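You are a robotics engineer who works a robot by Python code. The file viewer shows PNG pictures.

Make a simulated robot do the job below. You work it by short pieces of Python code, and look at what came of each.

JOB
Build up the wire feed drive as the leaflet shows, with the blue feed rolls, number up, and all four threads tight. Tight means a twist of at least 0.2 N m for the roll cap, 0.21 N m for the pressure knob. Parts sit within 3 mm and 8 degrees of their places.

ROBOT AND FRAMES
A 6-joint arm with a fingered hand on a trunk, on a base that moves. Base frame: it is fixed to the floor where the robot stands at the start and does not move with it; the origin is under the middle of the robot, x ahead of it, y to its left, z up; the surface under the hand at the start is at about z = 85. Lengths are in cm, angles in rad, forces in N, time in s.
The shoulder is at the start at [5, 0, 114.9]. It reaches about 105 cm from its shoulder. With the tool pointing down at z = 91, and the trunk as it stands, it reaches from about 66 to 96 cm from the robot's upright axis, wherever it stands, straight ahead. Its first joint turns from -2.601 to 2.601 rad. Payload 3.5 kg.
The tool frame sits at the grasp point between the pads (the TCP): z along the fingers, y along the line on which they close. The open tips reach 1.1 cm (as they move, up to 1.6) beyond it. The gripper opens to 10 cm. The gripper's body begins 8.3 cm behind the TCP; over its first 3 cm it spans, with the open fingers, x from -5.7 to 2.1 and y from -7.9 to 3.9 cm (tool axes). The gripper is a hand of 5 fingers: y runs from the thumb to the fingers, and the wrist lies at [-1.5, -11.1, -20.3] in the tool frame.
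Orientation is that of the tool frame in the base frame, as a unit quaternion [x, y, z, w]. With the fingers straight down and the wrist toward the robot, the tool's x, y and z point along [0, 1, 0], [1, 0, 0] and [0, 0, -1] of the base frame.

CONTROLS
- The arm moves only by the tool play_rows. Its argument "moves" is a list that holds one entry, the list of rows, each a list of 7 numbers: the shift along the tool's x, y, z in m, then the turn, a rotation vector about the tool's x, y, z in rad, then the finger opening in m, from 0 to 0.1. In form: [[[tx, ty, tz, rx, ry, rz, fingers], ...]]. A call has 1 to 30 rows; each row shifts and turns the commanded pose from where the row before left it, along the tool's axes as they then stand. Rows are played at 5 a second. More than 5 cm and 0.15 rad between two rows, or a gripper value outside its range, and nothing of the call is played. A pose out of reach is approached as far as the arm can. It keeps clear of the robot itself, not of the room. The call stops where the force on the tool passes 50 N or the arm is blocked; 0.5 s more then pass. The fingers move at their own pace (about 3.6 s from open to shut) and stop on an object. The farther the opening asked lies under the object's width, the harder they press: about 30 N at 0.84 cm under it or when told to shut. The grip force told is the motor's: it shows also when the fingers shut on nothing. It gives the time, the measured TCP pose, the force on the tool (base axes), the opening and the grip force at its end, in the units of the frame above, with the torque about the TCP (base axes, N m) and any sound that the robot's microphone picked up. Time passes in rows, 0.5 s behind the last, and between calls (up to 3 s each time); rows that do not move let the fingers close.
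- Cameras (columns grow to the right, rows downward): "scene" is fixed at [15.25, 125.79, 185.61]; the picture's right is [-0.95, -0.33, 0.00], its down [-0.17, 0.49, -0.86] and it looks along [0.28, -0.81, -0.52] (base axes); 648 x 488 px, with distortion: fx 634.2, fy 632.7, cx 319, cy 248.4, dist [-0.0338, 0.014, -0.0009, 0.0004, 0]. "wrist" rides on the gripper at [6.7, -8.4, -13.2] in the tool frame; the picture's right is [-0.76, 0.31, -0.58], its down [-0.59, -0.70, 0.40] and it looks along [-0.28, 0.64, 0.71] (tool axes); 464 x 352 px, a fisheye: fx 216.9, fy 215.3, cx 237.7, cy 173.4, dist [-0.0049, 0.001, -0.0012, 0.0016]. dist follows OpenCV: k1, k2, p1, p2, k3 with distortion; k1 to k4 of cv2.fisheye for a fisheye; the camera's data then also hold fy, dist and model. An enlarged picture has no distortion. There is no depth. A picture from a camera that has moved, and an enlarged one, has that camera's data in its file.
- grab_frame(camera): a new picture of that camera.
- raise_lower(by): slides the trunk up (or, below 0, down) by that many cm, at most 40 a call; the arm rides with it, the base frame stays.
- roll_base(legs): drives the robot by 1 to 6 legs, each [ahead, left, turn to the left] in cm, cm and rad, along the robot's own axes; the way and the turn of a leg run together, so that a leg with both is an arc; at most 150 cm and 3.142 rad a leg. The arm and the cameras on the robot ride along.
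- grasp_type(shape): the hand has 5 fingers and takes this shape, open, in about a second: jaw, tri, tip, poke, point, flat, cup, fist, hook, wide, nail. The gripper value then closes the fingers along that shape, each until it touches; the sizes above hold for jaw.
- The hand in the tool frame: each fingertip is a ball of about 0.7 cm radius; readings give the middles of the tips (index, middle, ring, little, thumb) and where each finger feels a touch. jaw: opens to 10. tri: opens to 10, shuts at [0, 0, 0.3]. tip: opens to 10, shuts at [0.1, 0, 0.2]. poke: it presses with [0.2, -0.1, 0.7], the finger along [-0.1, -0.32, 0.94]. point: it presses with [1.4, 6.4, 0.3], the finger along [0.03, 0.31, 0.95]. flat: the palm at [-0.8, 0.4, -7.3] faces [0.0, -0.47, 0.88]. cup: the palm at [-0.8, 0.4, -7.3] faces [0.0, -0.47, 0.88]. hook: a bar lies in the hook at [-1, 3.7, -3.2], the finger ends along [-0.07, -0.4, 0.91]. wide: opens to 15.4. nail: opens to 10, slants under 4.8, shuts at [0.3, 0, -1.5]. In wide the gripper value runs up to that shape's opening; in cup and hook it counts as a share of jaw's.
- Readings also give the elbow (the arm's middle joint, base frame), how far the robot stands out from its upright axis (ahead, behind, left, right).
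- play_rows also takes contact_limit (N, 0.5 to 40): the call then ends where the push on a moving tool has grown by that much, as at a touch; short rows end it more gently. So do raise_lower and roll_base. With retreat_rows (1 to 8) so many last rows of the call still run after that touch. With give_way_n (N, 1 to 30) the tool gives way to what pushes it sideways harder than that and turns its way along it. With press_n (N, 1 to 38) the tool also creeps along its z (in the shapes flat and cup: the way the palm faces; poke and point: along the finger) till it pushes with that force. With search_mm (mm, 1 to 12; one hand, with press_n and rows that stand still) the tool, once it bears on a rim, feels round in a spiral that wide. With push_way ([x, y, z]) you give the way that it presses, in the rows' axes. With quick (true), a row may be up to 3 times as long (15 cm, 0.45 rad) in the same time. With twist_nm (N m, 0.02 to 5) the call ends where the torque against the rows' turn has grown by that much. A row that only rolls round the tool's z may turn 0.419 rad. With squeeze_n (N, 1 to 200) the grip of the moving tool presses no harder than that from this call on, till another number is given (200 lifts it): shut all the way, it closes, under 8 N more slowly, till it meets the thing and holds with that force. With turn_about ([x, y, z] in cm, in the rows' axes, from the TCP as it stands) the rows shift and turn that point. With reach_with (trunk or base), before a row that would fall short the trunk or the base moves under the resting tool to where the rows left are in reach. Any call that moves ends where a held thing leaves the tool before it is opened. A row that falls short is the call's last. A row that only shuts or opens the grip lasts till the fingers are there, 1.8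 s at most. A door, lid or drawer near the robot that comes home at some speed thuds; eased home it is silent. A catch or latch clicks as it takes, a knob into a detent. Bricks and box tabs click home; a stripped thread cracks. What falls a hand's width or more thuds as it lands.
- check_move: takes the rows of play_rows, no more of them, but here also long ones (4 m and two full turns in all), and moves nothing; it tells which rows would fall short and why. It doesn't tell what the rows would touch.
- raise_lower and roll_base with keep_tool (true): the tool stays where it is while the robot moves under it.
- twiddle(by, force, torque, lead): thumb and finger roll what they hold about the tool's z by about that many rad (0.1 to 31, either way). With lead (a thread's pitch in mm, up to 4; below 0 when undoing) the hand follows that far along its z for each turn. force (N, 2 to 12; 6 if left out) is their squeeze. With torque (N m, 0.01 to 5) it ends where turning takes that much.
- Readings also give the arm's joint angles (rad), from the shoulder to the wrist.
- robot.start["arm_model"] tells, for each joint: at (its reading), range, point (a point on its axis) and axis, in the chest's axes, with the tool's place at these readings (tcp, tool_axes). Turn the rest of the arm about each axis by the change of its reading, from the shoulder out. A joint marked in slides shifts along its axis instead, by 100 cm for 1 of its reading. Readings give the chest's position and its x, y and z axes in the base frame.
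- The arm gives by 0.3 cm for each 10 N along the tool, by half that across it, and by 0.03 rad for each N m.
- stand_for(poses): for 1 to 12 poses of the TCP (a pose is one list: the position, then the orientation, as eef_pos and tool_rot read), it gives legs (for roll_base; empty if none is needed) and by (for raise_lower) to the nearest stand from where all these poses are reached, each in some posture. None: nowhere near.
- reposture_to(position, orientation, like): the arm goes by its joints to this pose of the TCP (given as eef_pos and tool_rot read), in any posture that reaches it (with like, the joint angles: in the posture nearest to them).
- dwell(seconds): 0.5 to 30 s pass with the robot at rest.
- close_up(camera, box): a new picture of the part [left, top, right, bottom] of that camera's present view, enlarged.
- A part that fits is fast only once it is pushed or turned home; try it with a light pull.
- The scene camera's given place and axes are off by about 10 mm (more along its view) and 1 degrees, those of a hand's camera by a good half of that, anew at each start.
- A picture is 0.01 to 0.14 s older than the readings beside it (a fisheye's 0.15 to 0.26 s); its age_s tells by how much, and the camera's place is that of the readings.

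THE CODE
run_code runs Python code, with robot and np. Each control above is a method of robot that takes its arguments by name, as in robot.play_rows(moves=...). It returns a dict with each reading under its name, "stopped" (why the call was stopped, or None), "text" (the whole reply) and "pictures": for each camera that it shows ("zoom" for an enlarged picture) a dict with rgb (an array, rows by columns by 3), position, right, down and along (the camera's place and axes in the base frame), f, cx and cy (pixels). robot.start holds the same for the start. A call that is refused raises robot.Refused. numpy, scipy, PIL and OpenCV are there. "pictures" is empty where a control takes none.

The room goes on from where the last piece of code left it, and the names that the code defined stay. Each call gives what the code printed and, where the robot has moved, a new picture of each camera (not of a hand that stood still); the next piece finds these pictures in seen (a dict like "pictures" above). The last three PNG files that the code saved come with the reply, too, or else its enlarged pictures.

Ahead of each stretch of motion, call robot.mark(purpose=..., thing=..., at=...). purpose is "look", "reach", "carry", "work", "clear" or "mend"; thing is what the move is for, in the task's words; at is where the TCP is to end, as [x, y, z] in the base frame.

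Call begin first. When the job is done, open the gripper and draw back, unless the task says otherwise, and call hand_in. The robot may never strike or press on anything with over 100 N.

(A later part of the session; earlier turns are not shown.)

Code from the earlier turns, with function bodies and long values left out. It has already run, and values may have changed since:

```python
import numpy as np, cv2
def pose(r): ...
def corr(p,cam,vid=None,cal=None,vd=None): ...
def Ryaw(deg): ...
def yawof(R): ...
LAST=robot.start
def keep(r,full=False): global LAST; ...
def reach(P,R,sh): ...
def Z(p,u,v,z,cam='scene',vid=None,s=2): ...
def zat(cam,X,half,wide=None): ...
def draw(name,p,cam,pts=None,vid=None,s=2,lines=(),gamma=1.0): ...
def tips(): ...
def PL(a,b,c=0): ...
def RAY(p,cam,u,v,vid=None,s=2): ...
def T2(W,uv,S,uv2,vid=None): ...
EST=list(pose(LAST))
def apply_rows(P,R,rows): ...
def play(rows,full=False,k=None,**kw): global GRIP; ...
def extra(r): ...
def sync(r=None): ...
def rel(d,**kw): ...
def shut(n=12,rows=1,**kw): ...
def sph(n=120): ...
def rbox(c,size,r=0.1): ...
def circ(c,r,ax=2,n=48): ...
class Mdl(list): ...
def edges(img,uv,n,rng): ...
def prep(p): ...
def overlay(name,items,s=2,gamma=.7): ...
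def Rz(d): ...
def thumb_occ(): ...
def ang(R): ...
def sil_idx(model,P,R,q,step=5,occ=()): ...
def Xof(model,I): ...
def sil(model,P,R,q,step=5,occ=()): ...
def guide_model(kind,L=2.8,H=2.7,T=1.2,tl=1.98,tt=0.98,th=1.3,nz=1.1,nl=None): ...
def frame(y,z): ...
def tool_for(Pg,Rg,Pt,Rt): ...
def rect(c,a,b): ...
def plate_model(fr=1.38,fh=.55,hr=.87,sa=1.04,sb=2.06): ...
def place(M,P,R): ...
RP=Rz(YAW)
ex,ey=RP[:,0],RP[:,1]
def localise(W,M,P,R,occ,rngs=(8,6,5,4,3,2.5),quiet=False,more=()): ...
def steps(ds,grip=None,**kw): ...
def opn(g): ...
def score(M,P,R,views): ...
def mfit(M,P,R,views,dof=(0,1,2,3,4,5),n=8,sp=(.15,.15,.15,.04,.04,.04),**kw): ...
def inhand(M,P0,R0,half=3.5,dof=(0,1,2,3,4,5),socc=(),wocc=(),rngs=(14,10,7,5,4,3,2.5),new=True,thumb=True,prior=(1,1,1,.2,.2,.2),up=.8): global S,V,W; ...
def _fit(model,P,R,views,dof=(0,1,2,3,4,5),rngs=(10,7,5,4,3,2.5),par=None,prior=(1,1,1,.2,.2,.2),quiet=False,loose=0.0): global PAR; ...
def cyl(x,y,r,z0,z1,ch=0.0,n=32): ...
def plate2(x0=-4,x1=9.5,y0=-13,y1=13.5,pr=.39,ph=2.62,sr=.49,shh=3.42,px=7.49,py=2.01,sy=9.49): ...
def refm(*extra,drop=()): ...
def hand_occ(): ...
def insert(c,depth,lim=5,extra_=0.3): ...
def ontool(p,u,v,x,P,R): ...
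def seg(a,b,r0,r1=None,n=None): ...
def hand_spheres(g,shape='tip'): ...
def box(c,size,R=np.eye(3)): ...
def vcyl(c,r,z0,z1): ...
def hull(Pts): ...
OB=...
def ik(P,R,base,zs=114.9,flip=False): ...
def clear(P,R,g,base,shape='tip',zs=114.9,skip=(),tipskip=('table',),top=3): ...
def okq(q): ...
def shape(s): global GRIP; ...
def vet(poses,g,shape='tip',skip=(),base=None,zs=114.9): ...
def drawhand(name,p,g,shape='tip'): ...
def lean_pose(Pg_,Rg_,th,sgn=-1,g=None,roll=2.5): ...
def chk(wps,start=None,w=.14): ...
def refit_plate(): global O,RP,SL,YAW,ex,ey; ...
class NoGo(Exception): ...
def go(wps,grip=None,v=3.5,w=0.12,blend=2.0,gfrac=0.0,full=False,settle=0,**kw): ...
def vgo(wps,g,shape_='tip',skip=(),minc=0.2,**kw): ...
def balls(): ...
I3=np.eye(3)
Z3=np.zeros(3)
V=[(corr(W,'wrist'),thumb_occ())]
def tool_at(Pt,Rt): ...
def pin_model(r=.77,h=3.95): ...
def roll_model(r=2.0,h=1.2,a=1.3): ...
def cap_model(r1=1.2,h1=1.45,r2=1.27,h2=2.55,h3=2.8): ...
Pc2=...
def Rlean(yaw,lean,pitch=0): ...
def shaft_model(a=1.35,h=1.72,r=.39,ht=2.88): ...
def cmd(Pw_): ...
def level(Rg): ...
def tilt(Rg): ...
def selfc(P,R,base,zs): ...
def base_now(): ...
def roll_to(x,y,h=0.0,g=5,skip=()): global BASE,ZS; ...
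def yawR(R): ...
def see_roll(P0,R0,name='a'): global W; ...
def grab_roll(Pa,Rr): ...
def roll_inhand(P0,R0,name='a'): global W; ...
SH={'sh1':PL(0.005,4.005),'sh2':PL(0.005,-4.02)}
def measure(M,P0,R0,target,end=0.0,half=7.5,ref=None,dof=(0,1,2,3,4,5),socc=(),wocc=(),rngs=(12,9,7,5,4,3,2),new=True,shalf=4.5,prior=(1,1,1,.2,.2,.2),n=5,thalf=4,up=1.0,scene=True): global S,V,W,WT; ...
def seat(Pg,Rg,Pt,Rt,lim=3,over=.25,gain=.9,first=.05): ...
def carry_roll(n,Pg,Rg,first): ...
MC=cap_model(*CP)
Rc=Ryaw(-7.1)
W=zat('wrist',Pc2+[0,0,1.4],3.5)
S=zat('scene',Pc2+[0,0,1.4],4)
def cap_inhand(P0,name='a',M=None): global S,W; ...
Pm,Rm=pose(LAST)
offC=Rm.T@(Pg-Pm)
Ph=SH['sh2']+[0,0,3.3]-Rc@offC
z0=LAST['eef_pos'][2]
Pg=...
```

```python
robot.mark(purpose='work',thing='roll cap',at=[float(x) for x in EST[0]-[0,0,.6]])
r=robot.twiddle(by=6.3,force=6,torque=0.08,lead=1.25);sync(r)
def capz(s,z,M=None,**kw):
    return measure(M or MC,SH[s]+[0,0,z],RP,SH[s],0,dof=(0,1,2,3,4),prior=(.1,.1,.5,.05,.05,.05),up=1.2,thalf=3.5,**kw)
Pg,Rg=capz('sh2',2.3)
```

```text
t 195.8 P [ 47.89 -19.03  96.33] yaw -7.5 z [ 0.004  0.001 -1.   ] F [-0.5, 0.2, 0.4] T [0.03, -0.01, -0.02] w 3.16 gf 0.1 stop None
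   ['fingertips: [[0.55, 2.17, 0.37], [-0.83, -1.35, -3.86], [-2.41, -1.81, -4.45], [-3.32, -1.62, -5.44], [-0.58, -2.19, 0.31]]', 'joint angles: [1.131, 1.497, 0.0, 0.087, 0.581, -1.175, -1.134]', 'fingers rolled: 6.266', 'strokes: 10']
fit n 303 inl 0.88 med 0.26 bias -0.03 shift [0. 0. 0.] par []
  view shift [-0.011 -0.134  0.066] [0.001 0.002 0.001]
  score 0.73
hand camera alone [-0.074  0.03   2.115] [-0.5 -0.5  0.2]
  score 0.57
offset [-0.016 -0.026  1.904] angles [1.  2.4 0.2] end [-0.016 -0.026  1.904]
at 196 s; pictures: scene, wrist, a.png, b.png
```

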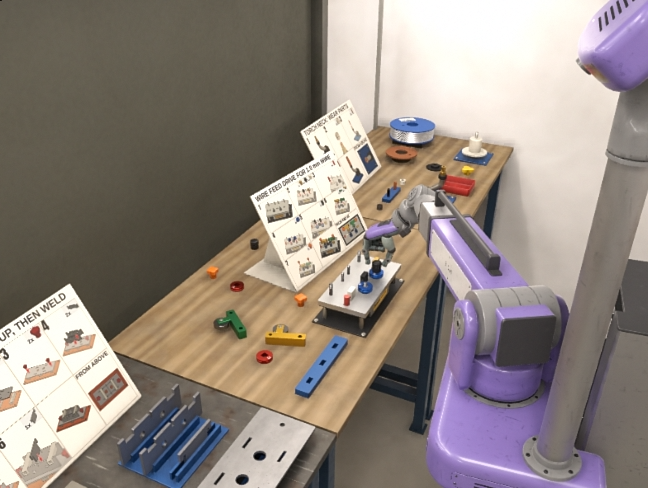

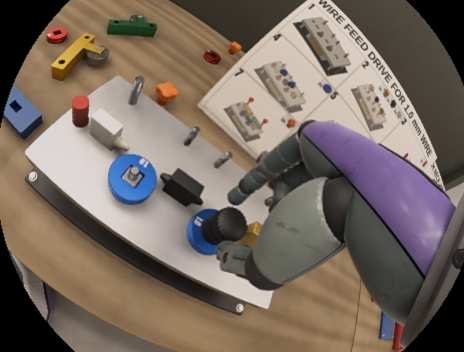

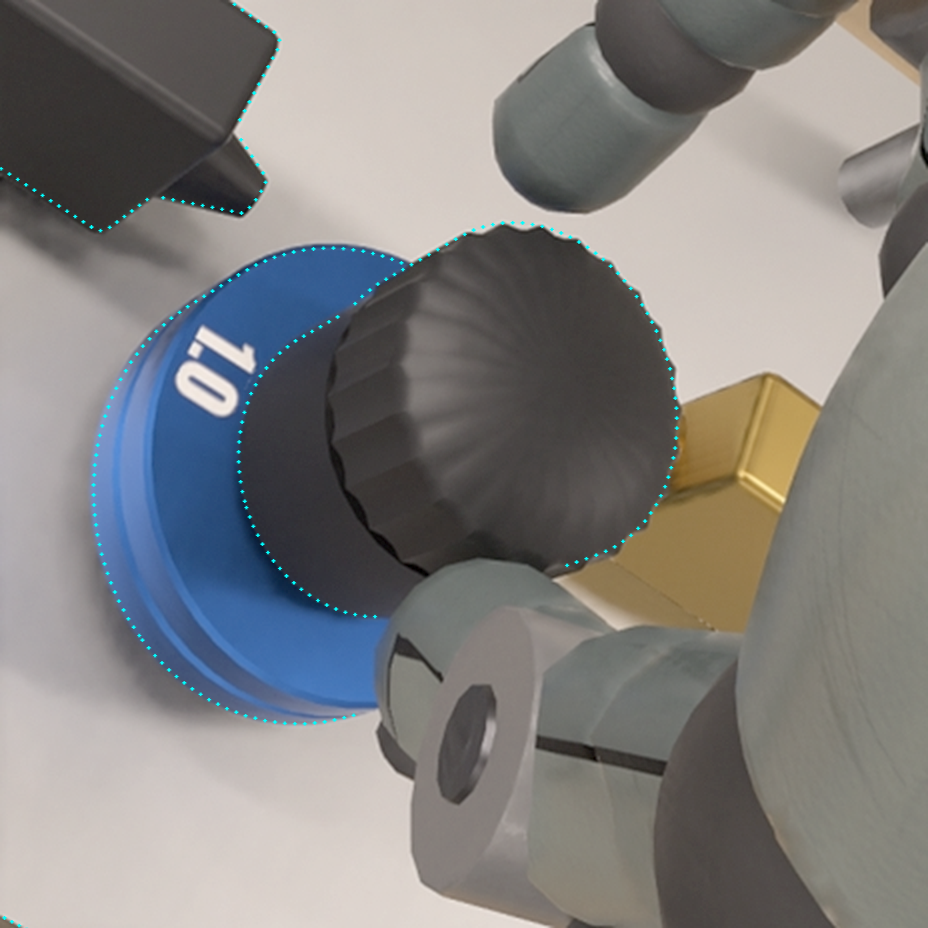

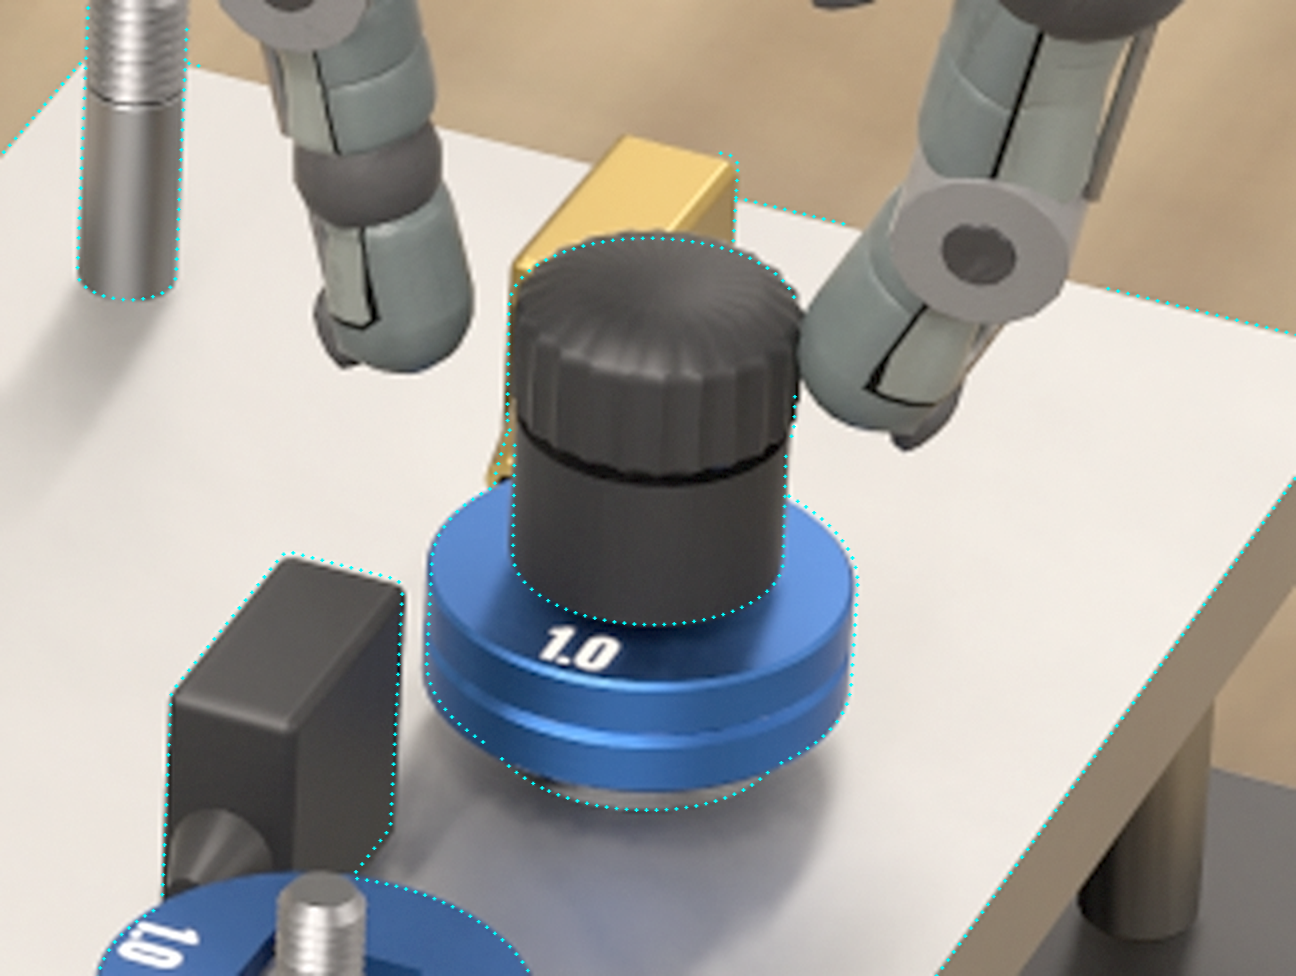

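```python
GRIP=LAST['gripper_width'] if 'gripper_width' in LAST else 3.1
print([k for k in LAST if k not in('text','pictures')],GRIP)
```

```text
['stopped', 'time_s', 'eef_pos', 'tool_rot', 'wrist_force', 'wrist_torque', 'grip_width', 'grip_force', 'shape', 'fingertips', 'joint angles', 'elbow', 'trunk travel left (down, up)', 'robot x, y, heading', 'stands out', 'chest position', 'chest axes', 'fingers rolled', 'strokes'] 3.1
at 196 s; pictures: none, as the robot has not moved
```

```python
GRIP=LAST['grip_width']
steps([[-.04,0.02,-.22],[-.04,0.02,-.23]])
r=robot.twiddle(by=6.3,force=8,torque=0.28,lead=3);sync(r);print(r['text']);GRIP=LAST['grip_width']
Pg,Rg=capz('sh2',1.85)
```

```text
t 196.6 P [ 47.94 -19.06  95.91] yaw -7.2 z [ 0.002  0.001 -1.   ] F [-0.4, 1.2, 0.4] T [0.03, 0.01, -0.01] w 3.09 gf 0.1 stop None
   meas-cmd [ 0.13 -0.07  0.03]
t 219.9 P [ 47.86 -18.88  95.53] yaw -7.4 z [ 0.002  0.001 -1.   ] F [0.0, -1.1, 0.4] T [0.01, -0.02, 0.02] w 3.09 gf 0.0 stop None
   ['mean force: [-0.23, -0.08, -0.08]', 'fingertips: [[0.74, 2.0, 0.34], [-0.93, -1.34, -3.69], [-2.34, -1.78, -4.24], [-3.26, -1.65, -5.36], [-0.76, -2.18, 0.25]]', 'joint angles: [1.131, 1.485, 0.0, 0.086, 0.583, -1.164, -1.141]', 'fingers rolled: 6.283', 'strokes: 10']
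time_s: 219.9
eef_pos: [47.86, -18.88, 95.53]
tool_rot: [0.751, 0.66, 0.001, 0.0]
wrist_force: [0.0, -1.1, 0.4]
mean force: [-0.23, -0.08, -0.08]
wrist_torque: [0.01, -0.02, 0.02]
grip_width: 3.09
grip_force: 0.0
shape: tip
fingertips: [[0.74, 2.0, 0.34], [-0.93, -1.34, -3.69], [-2.34, -1.78, -4.24], [-3.26, -1.65, -5.36], [-0.76, -2.18, 0.25]]
joint angles: [1.131, 1.485, 0.0, 0.086, 0.583, -1.164, -1.141]
elbow: [32.4, -10.01, 116.5]
trunk travel left (down, up): [-70.3, 0.7]
robot x, y, heading: [7.22, 31.85, 0.013]
stands out: [44.4, 33.4, 31.0, 57.6]
chest position: [7.12, 31.74, 120.69]
chest axes: [[1.0, 0.0083, 0.0], [-0.0083, 1.0, 0.0006], [0.0, -0.0006, 1.0]]
fingers rolled: 6.283
strokes: 10
fit n 308 inl 0.86 med 0.28 bias -0.02 shift [0. 0. 0.] par []
  view shift [ 0.096 -0.22   0.117] [ 0.001  0.001 -0.   ]
  score 0.71
hand camera alone [-0.065  0.032  1.924] [-0.6 -0.9  0. ]
  score 0.54
offset [-0.008 -0.009  1.775] angles [0.1 0.3 0. ] end [-0.008 -0.009  1.775]
at 220 s; pictures: scene, wrist, a.png, b.png
```

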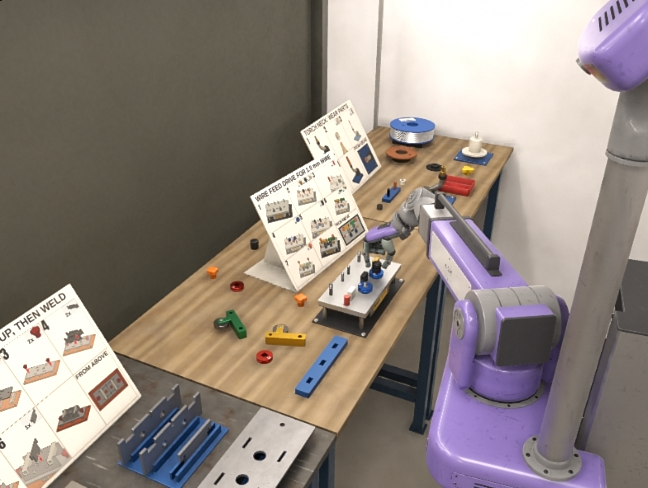

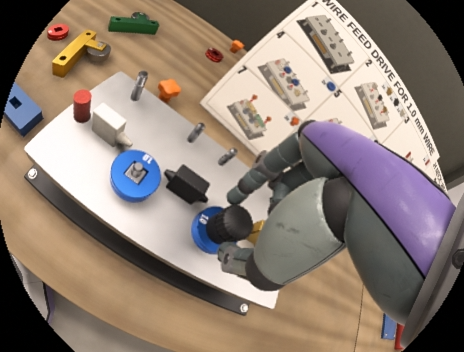

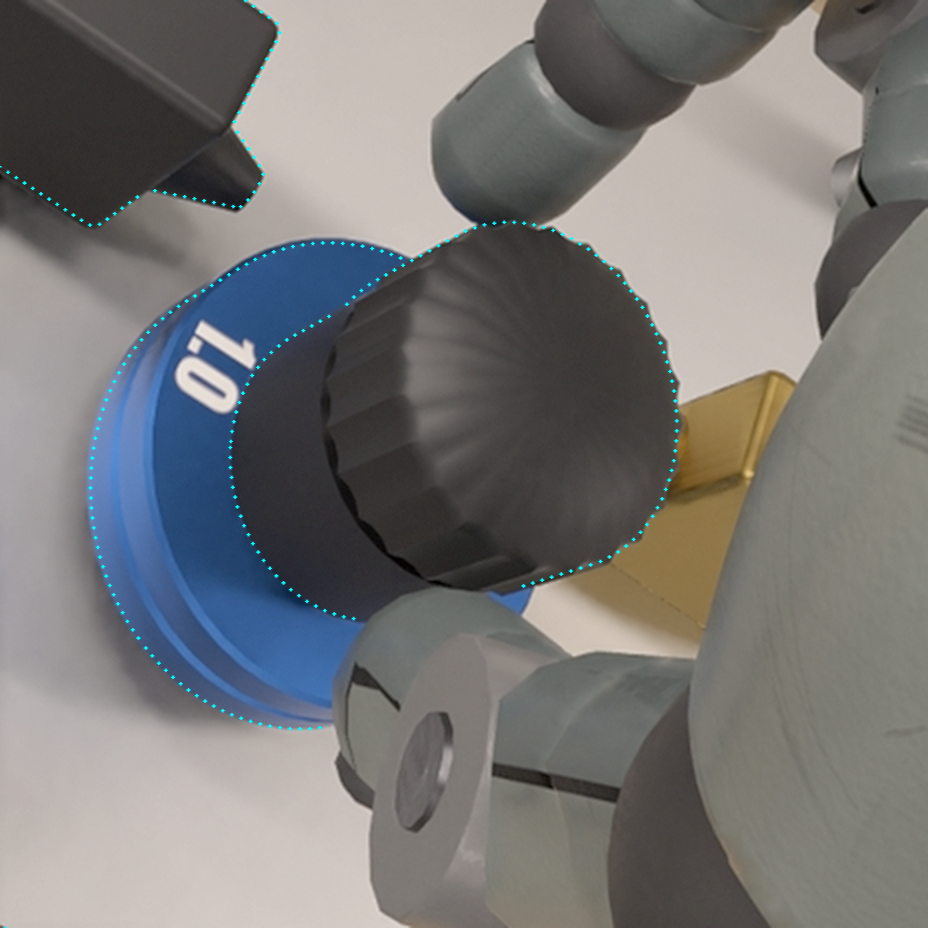

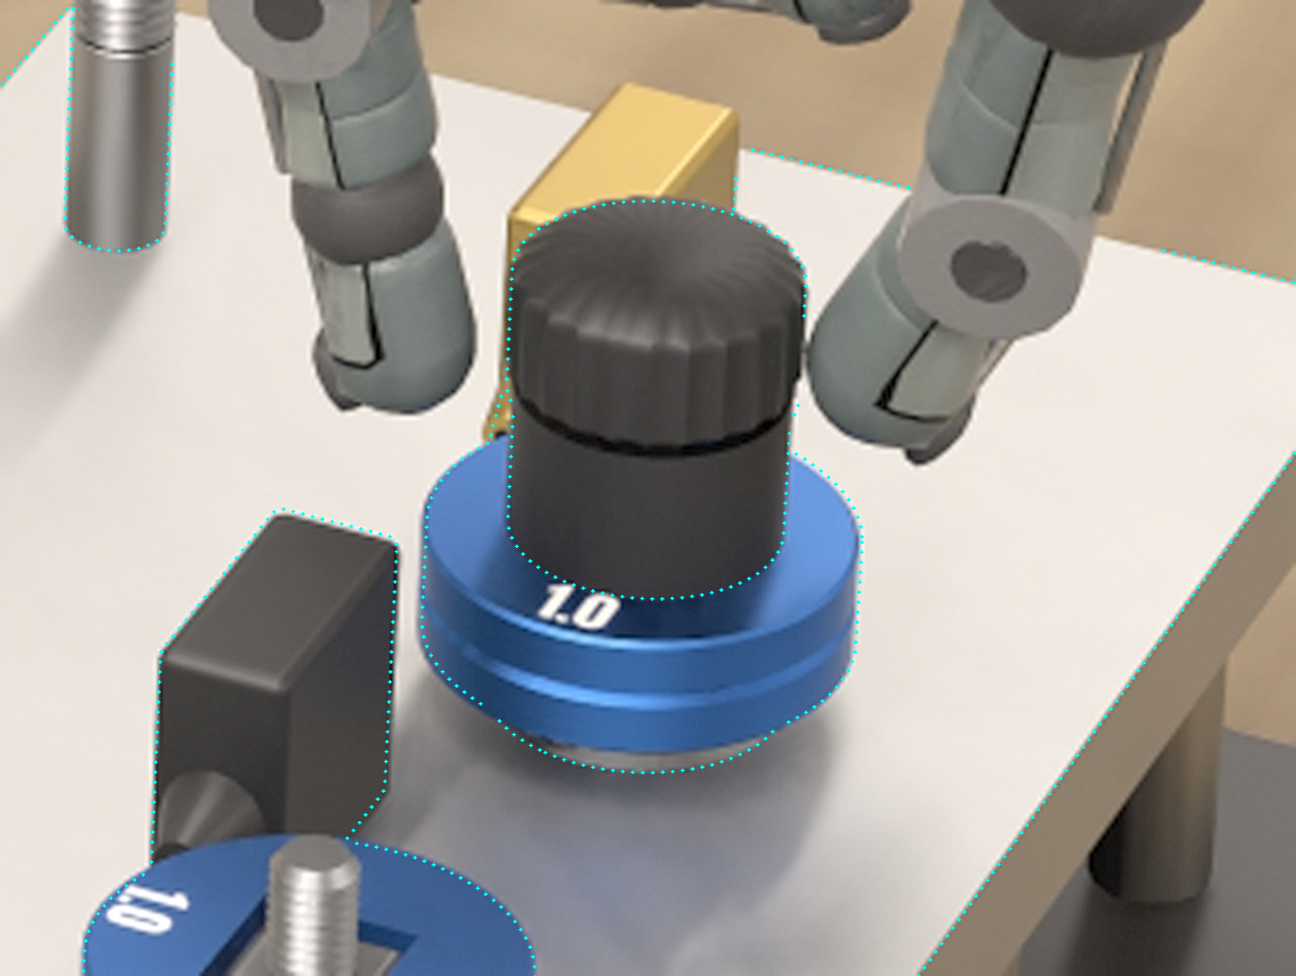

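```python
r=robot.twiddle(by=6.3,force=8,torque=0.28,lead=1.0);sync(r);GRIP=LAST['grip_width']
Pg,Rg=capz('sh2',1.78)
```

```text
t 251.4 P [ 48.05 -17.92  95.57] yaw -64.8 z [ 0.013  0.005 -1.   ] F [1.2, -1.4, -0.4] T [-0.02, 0.01, -0.01] w 3.55 gf 0.1 stop None
   ['mean force: [6.58, 2.68, -1.42]', 'fingertips: [[0.04, 2.6, 0.43], [-0.9, -1.19, -3.15], [-2.41, -1.64, -3.99], [-3.27, -1.58, -4.86], [0.12, -2.43, 0.34]]', 'touch: [[-0.36, 2.1, 0.36], -, -, -, -]', 'joint angles: [0.948, 1.471, 0.0, 0.023, -0.14, -0.836, 0.255]', 'fingers rolled: 6.301', 'strokes: 7']
fit n 305 inl 0.81 med 0.25 bias -0.03 shift [0. 0. 0.] par []
  view shift [ 0.026 -0.118 -0.04 ] [ 0.     0.002 -0.001]
  score 0.66
hand camera alone [-0.024  0.091  1.841] [-0.1 -0.  -0. ]
  score 0.56
offset [-0.03   0.067  1.81 ] angles [-0.5  0.2 -0. ] end [-0.03   0.067  1.81 ]
at 251 s; pictures: scene, wrist, a.png, b.png
```

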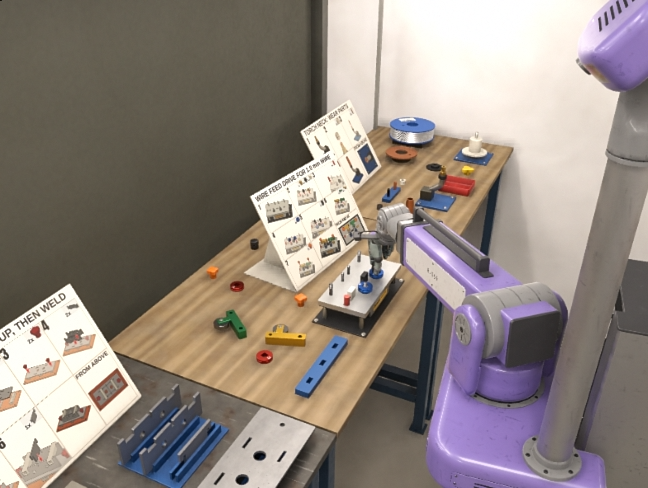

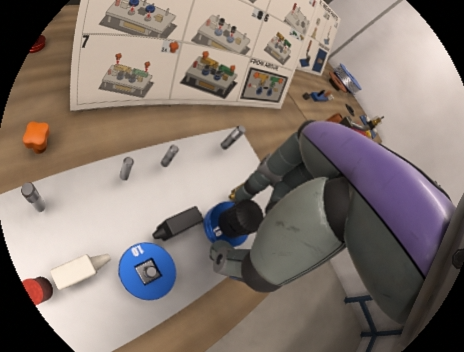

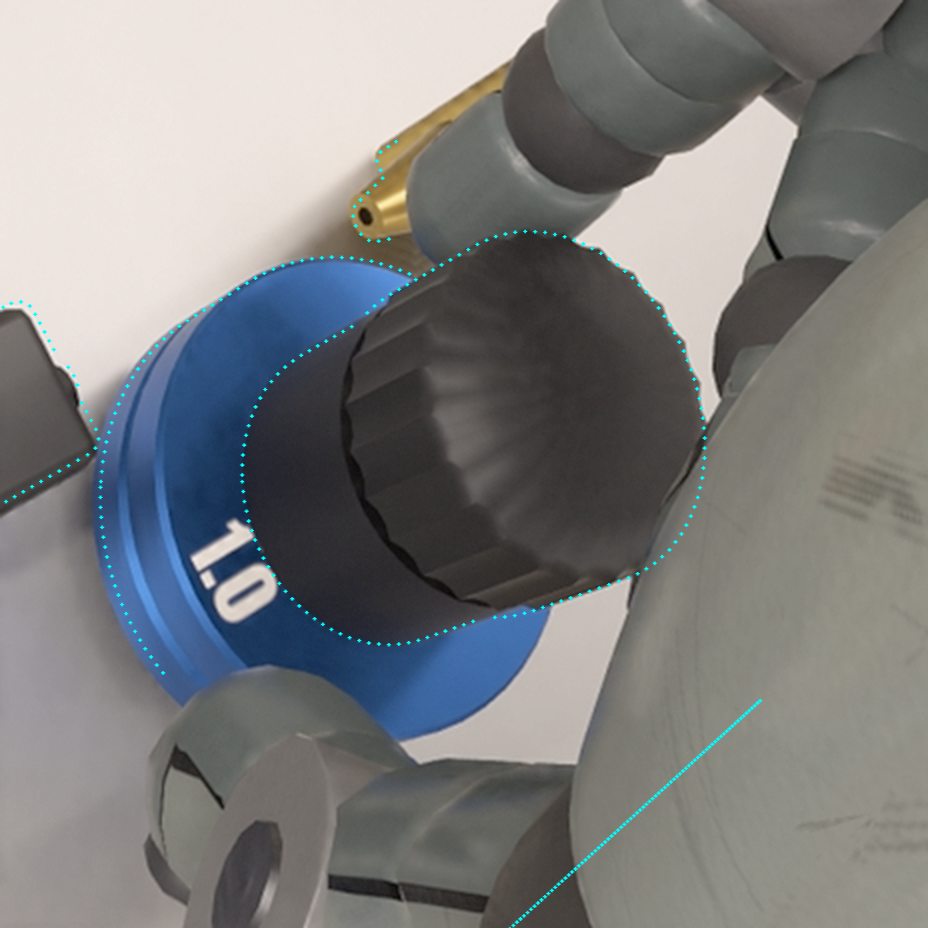

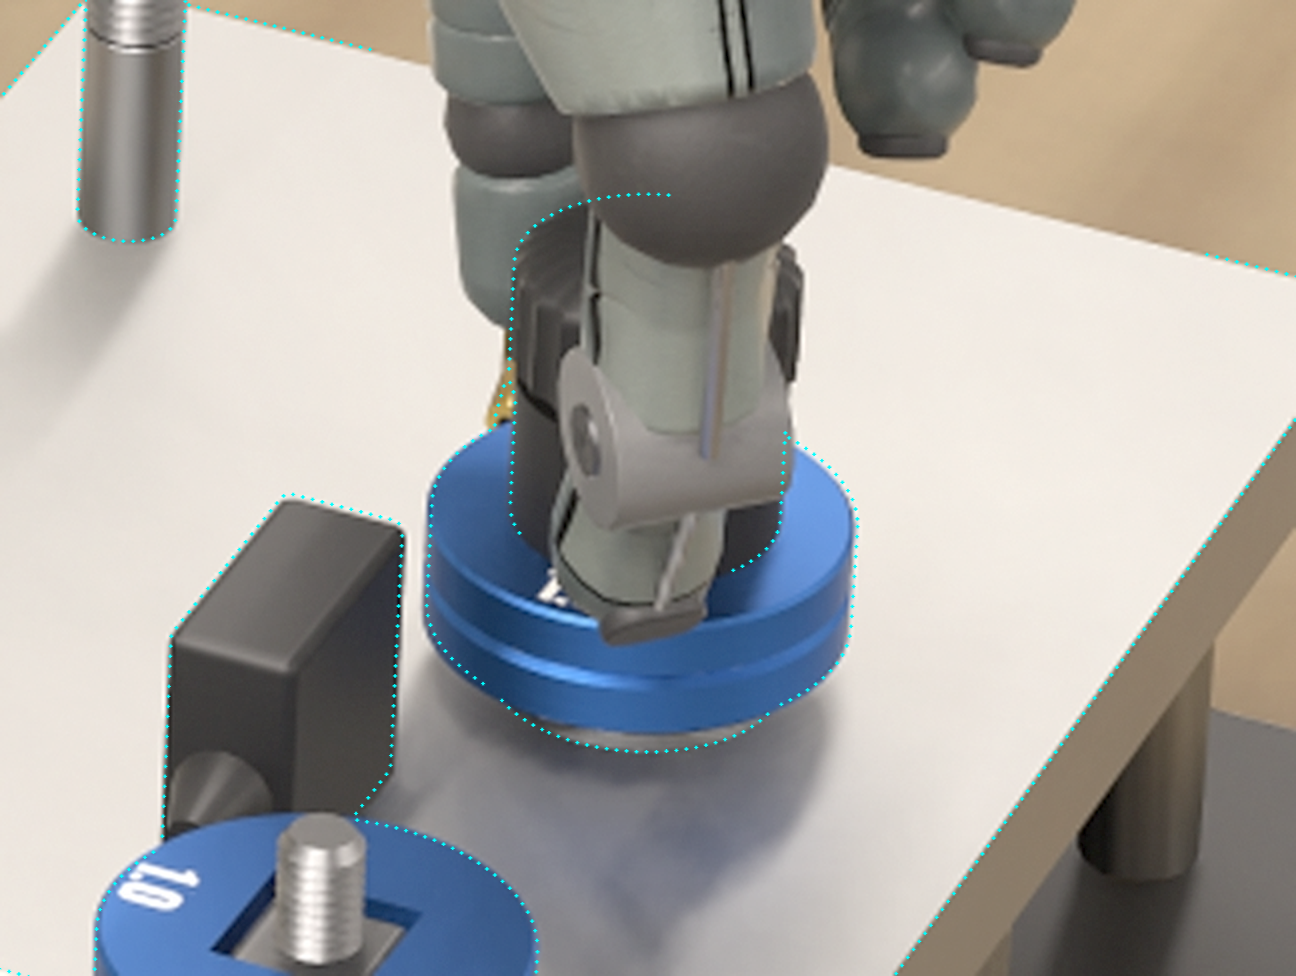

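```python
print(r['text']);Pm,Rm=pose(LAST);print(Rm.T@(Pg+[0,0,2.1]-Pm))
```

```text
time_s: 251.4
eef_pos: [48.05, -17.92, 95.57]
tool_rot: [0.976, 0.218, 0.007, -0.001]
wrist_force: [1.2, -1.4, -0.4]
mean force: [6.58, 2.68, -1.42]
wrist_torque: [-0.02, 0.01, -0.01]
grip_width: 3.55
grip_force: 0.1
shape: tip
fingertips: [[0.04, 2.6, 0.43], [-0.9, -1.19, -3.15], [-2.41, -1.64, -3.99], [-3.27, -1.58, -4.86], [0.12, -2.43, 0.34]]
touch: [[-0.36, 2.1, 0.36], -, -, -, -]
joint angles: [0.948, 1.471, 0.0, 0.023, -0.14, -0.836, 0.255]
elbow: [36.0, -0.34, 116.52]
trunk travel left (down, up): [-70.3, 0.7]
robot x, y, heading: [7.22, 31.84, 0.013]
stands out: [44.1, 33.4, 31.0, 55.0]
chest position: [7.13, 31.75, 120.7]
chest axes: [[1.0, 0.0083, -0.0002], [-0.0083, 1.0, 0.0005], [0.0002, -0.0005, 1.0]]
fingers rolled: 6.301
strokes: 7
[-0.796  0.832  0.104]
at 251 s; pictures: none, as the robot has not moved
```

```python
Rt_=Ryaw(yawof(EST[1]));Pt_=cmd(SH['sh2']+[0,0,1.8+2.05]+[-.026,.118,.04])-Rt_@np.array([-.04,-.05,.33]);print(Pt_)
robot.mark(purpose='work',thing='roll cap',at=[float(x) for x in Pt_])
go([(Pt_,Rt_)],v=.5,settle=3,full=True,k=0)
Pg,Rg=capz('sh2',1.8)
qq=V[0][0];print('cap in tool',pose(LAST)[1].T@(Pg+[0,0,2.05]-pose(LAST)[0]-(qq['position']-corr(W,'wrist')['position'])))
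```

```text
[ 47.738 -18.991  95.766]
t 252.9 P [ 47.78 -18.94  95.51] yaw -64.7 z [-0.002  0.002 -1.   ] F [-1.2, 0.6, -0.1] T [0.0, 0.02, 0.02] w 3.32 gf 0.0 stop None
   meas-cmd [ 0.042  0.051 -0.256]
   ['mean force: [0.0, -0.09, 0.14]', 'fingertips: [[0.0, 2.5, 0.42], [-0.9, -1.19, -3.15], [-2.41, -1.64, -3.99], [-3.27, -1.58, -4.86], [0.0, -2.65, 0.32]]', 'joint angles: [0.958, 1.477, 0.0, 0.03, -0.147, -0.846, 0.237]', "joints allow a turn about the tool's z of: [2.094, -2.443]"]
fit n 338 inl 0.83 med 0.25 bias -0.0 shift [0. 0. 0.] par []
  view shift [ 0.034 -0.006  0.02 ] [ 0.001  0.001 -0.002]
  score 0.71
hand camera alone [-0.022  0.073  1.853] [-1.3  0.  -0. ]
  score 0.62
offset [-0.017  0.066  1.833] angles [-1.1 -0.2 -0. ] end [-0.017  0.066  1.833]
cap in tool [-0.164 -0.016  0.103]
at 253 s; pictures: scene, wrist, a.png, b.png
```

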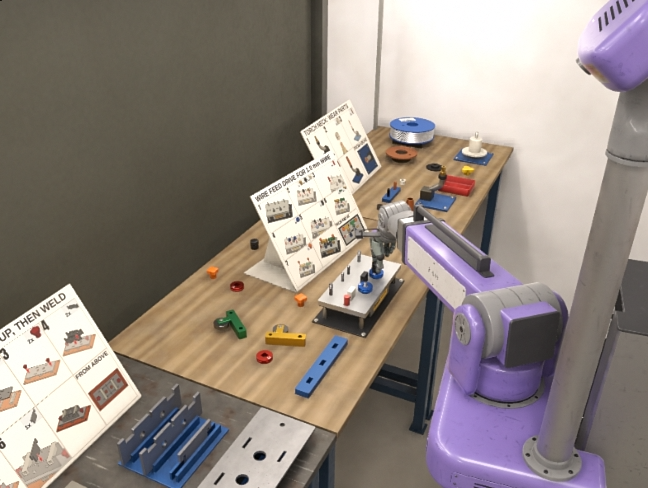

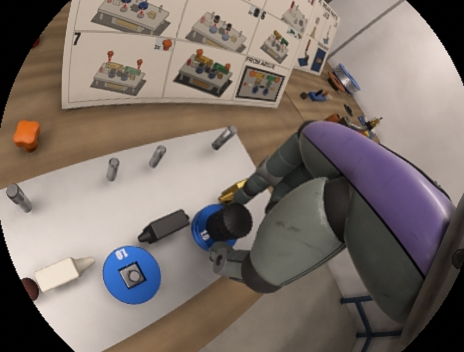

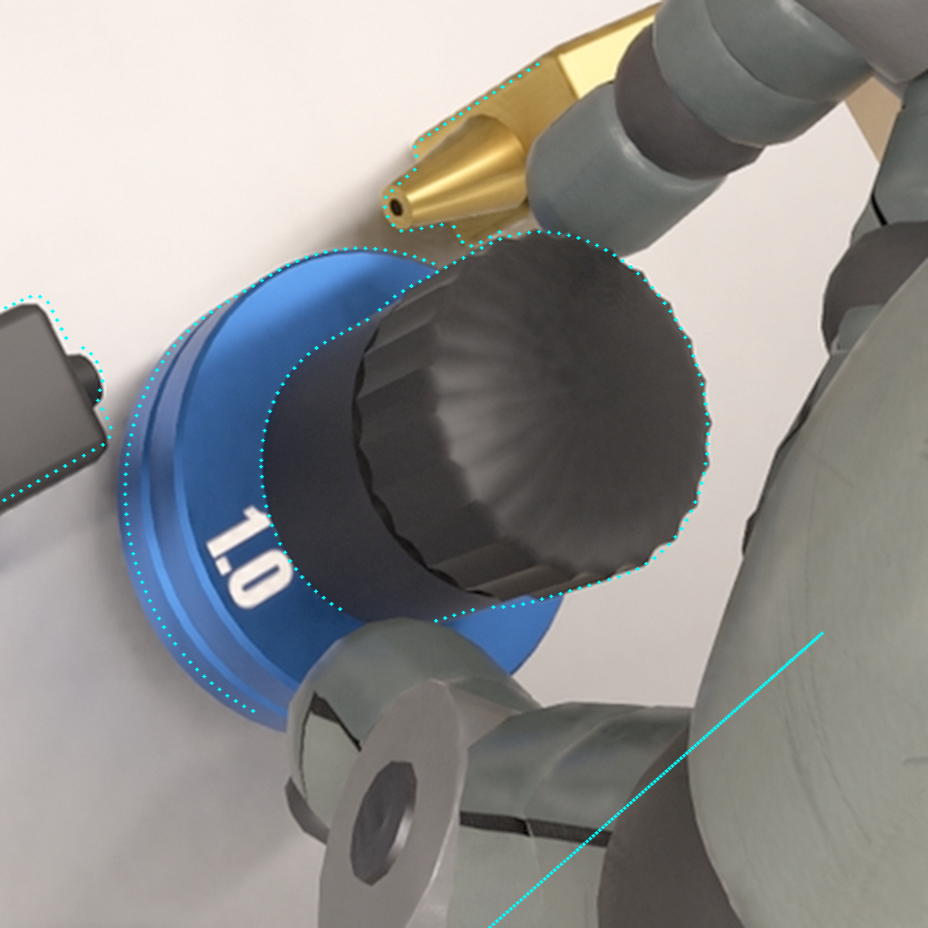

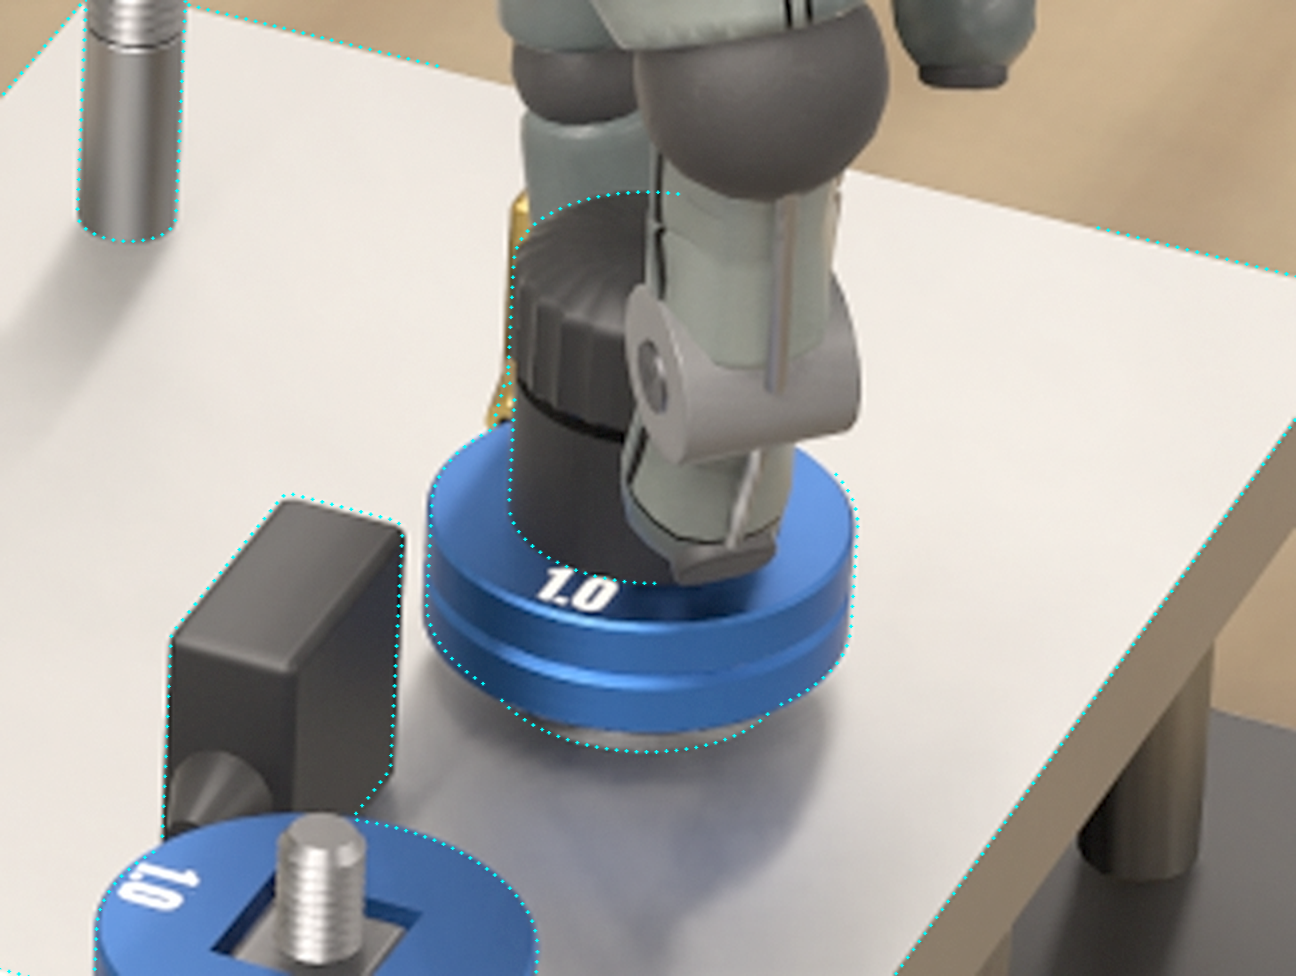

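```python
steps([-.1*EST[1][:,0]+[0,0,.1]],k=0)
shut(25,rows=2)
def twist(a,n,lim=.27,**kw):
    r=play([[0,0,0,0,0,a,GRIP/100]]*n,full=True,twist_nm=lim,k=0,**kw);return r
W0=zat('wrist',SH['sh2']+[0,0,3.5],3)
twist(.035,10)
W1=zat('wrist',SH['sh2']+[0,0,3.5],3)
overlay('a.png',[(W0,[]),(W1,[])],gamma=.5)
```

```text
t 253.3 P [ 47.56 -18.98  95.6 ] yaw -64.7 z [-0.002  0.002 -1.   ] F [-0.6, 0.0, -0.4] T [0.02, 0.05, 0.02] w 3.32 gf 0.1 stop None
   meas-cmd [-0.087  0.054 -0.266]
t 255.1 P [ 47.56 -18.95  95.65] yaw -64.7 z [-0.004 -0.001 -1.   ] F [1.4, -0.1, 0.1] T [-0.01, -0.05, 0.0] w 2.1 gf 24.8 stop None
   meas-cmd [-0.087  0.084 -0.216]
   ['mean force: [-0.1, 0.09, -0.04]', 'fingertips: [[0.01, 1.71, 0.31], [-0.84, -1.5, -4.26], [-2.26, -1.88, -5.07], [-3.08, -1.77, -6.08], [-0.03, -1.71, 0.13]]', 'touch: [[-0.01, 1.27, 0.28], -, -, -, [0.03, -1.25, 0.24]]', 'joint angles: [0.962, 1.478, 0.0, 0.03, -0.143, -0.846, 0.234]', "joints allow a turn about the tool's z of: [2.094, -2.443]"]
t 257.9 P [ 47.61 -18.92  95.69] yaw -84.5 z [ 0.002 -0.004 -1.   ] F [-0.6, 1.2, 0.7] T [-0.02, -0.05, 0.28] w 1.93 gf 24.9 stop None
   meas-cmd [-0.029  0.105 -0.155]
   ['fingertips: [[0.35, 1.61, 0.44], [-0.78, -1.65, -4.93], [-2.3, -1.83, -5.45], [-3.13, -1.8, -6.33], [-0.39, -1.65, 0.23]]', 'touch: [[0.24, 1.25, 0.4], -, -, -, [-0.23, -1.28, 0.13]]', 'joint angles: [0.89, 1.478, 0.0, 0.038, -0.424, -0.962, 0.744]', "joints allow a turn about the tool's z of: [1.745, -2.793]"]
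at 258 s; pictures: scene, wrist, a.png
```

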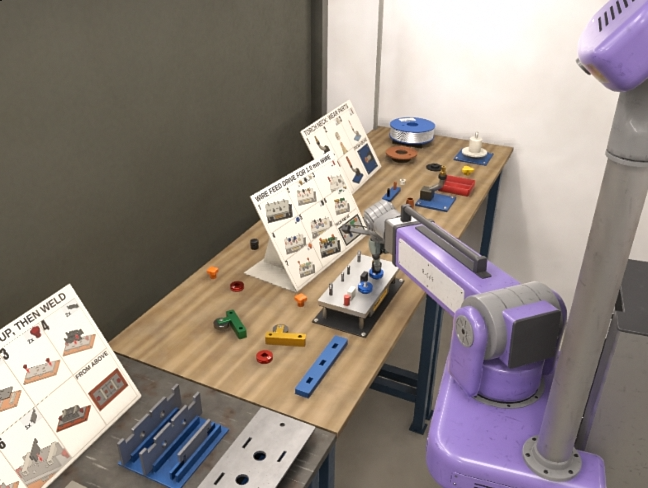

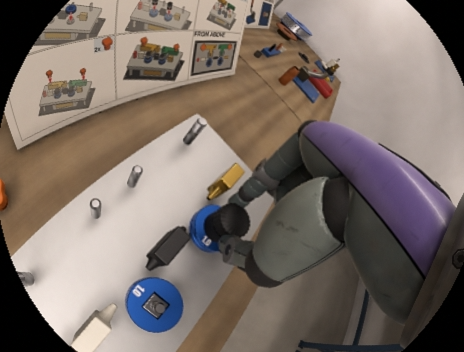

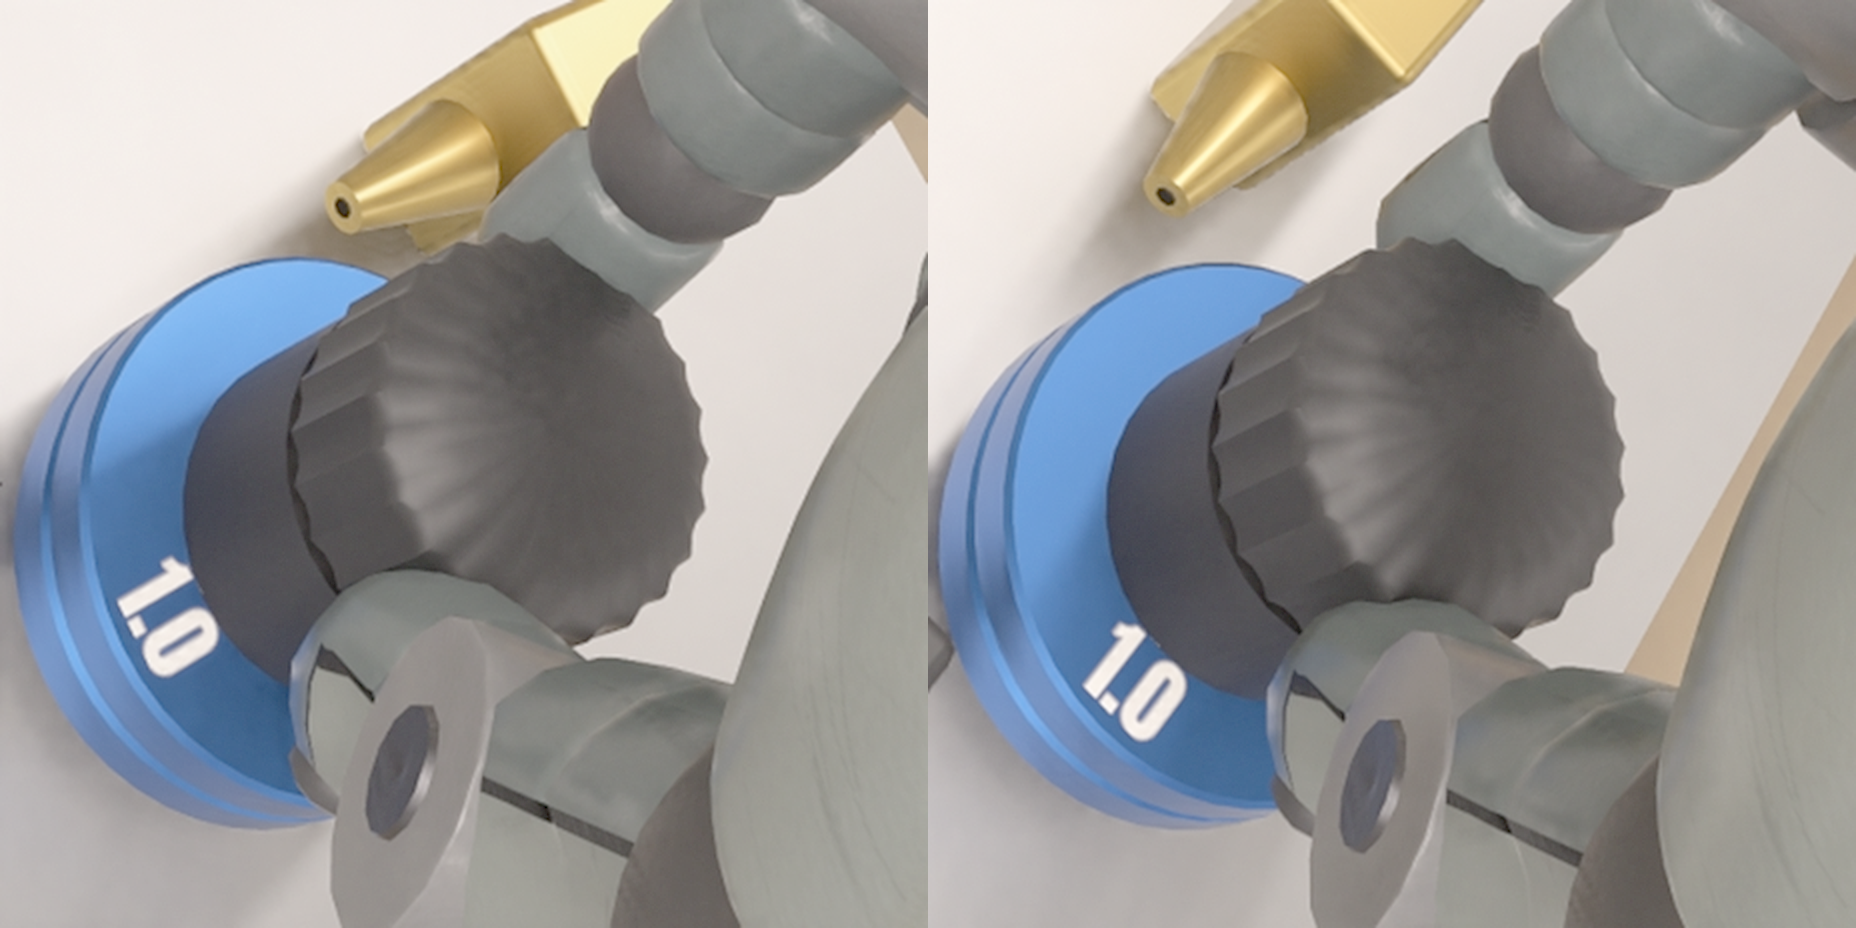

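```python
for i in range(2):
    r=robot.dwell(seconds=0.5);keep(r);extra(r)
```

```text
t 258.4 P [ 47.59 -18.92  95.69] yaw -84.3 z [ 0.    -0.002 -1.   ] F [-2.5, 2.3, 0.1] T [-0.03, -0.03, 0.28] w 1.93 gf 24.9 stop None
   ['mean force: [-1.58, 1.43, -0.28]', 'fingertips: [[0.35, 1.61, 0.44], [-0.78, -1.65, -4.93], [-2.3, -1.83, -5.45], [-3.13, -1.8, -6.33], [-0.41, -1.73, 0.22]]', 'touch: [[0.24, 1.36, 0.35], -, -, -, [-0.3, -1.28, 0.28]]', 'joint angles: [0.89, 1.478, 0.0, 0.038, -0.422, -0.962, 0.742]']
t 258.9 P [ 47.6  -18.92  95.69] yaw -84.2 z [-0.002 -0.002 -1.   ] F [-1.8, 1.9, -0.3] T [-0.01, 0.0, 0.33] w 1.93 gf 24.9 stop None
   ['mean force: [-1.81, 1.31, 0.39]', 'fingertips: [[0.06, 1.64, 0.32], [-0.78, -1.65, -4.93], [-2.3, -1.83, -5.45], [-3.13, -1.8, -6.33], [-0.31, -1.81, 0.18]]', 'touch: [[0.14, 1.35, 0.27], -, -, -, [-0.19, -1.29, 0.23]]', 'joint angles: [0.89, 1.478, 0.0, 0.038, -0.421, -0.962, 0.738]']
at 259 s; pictures: scene, wrist
```

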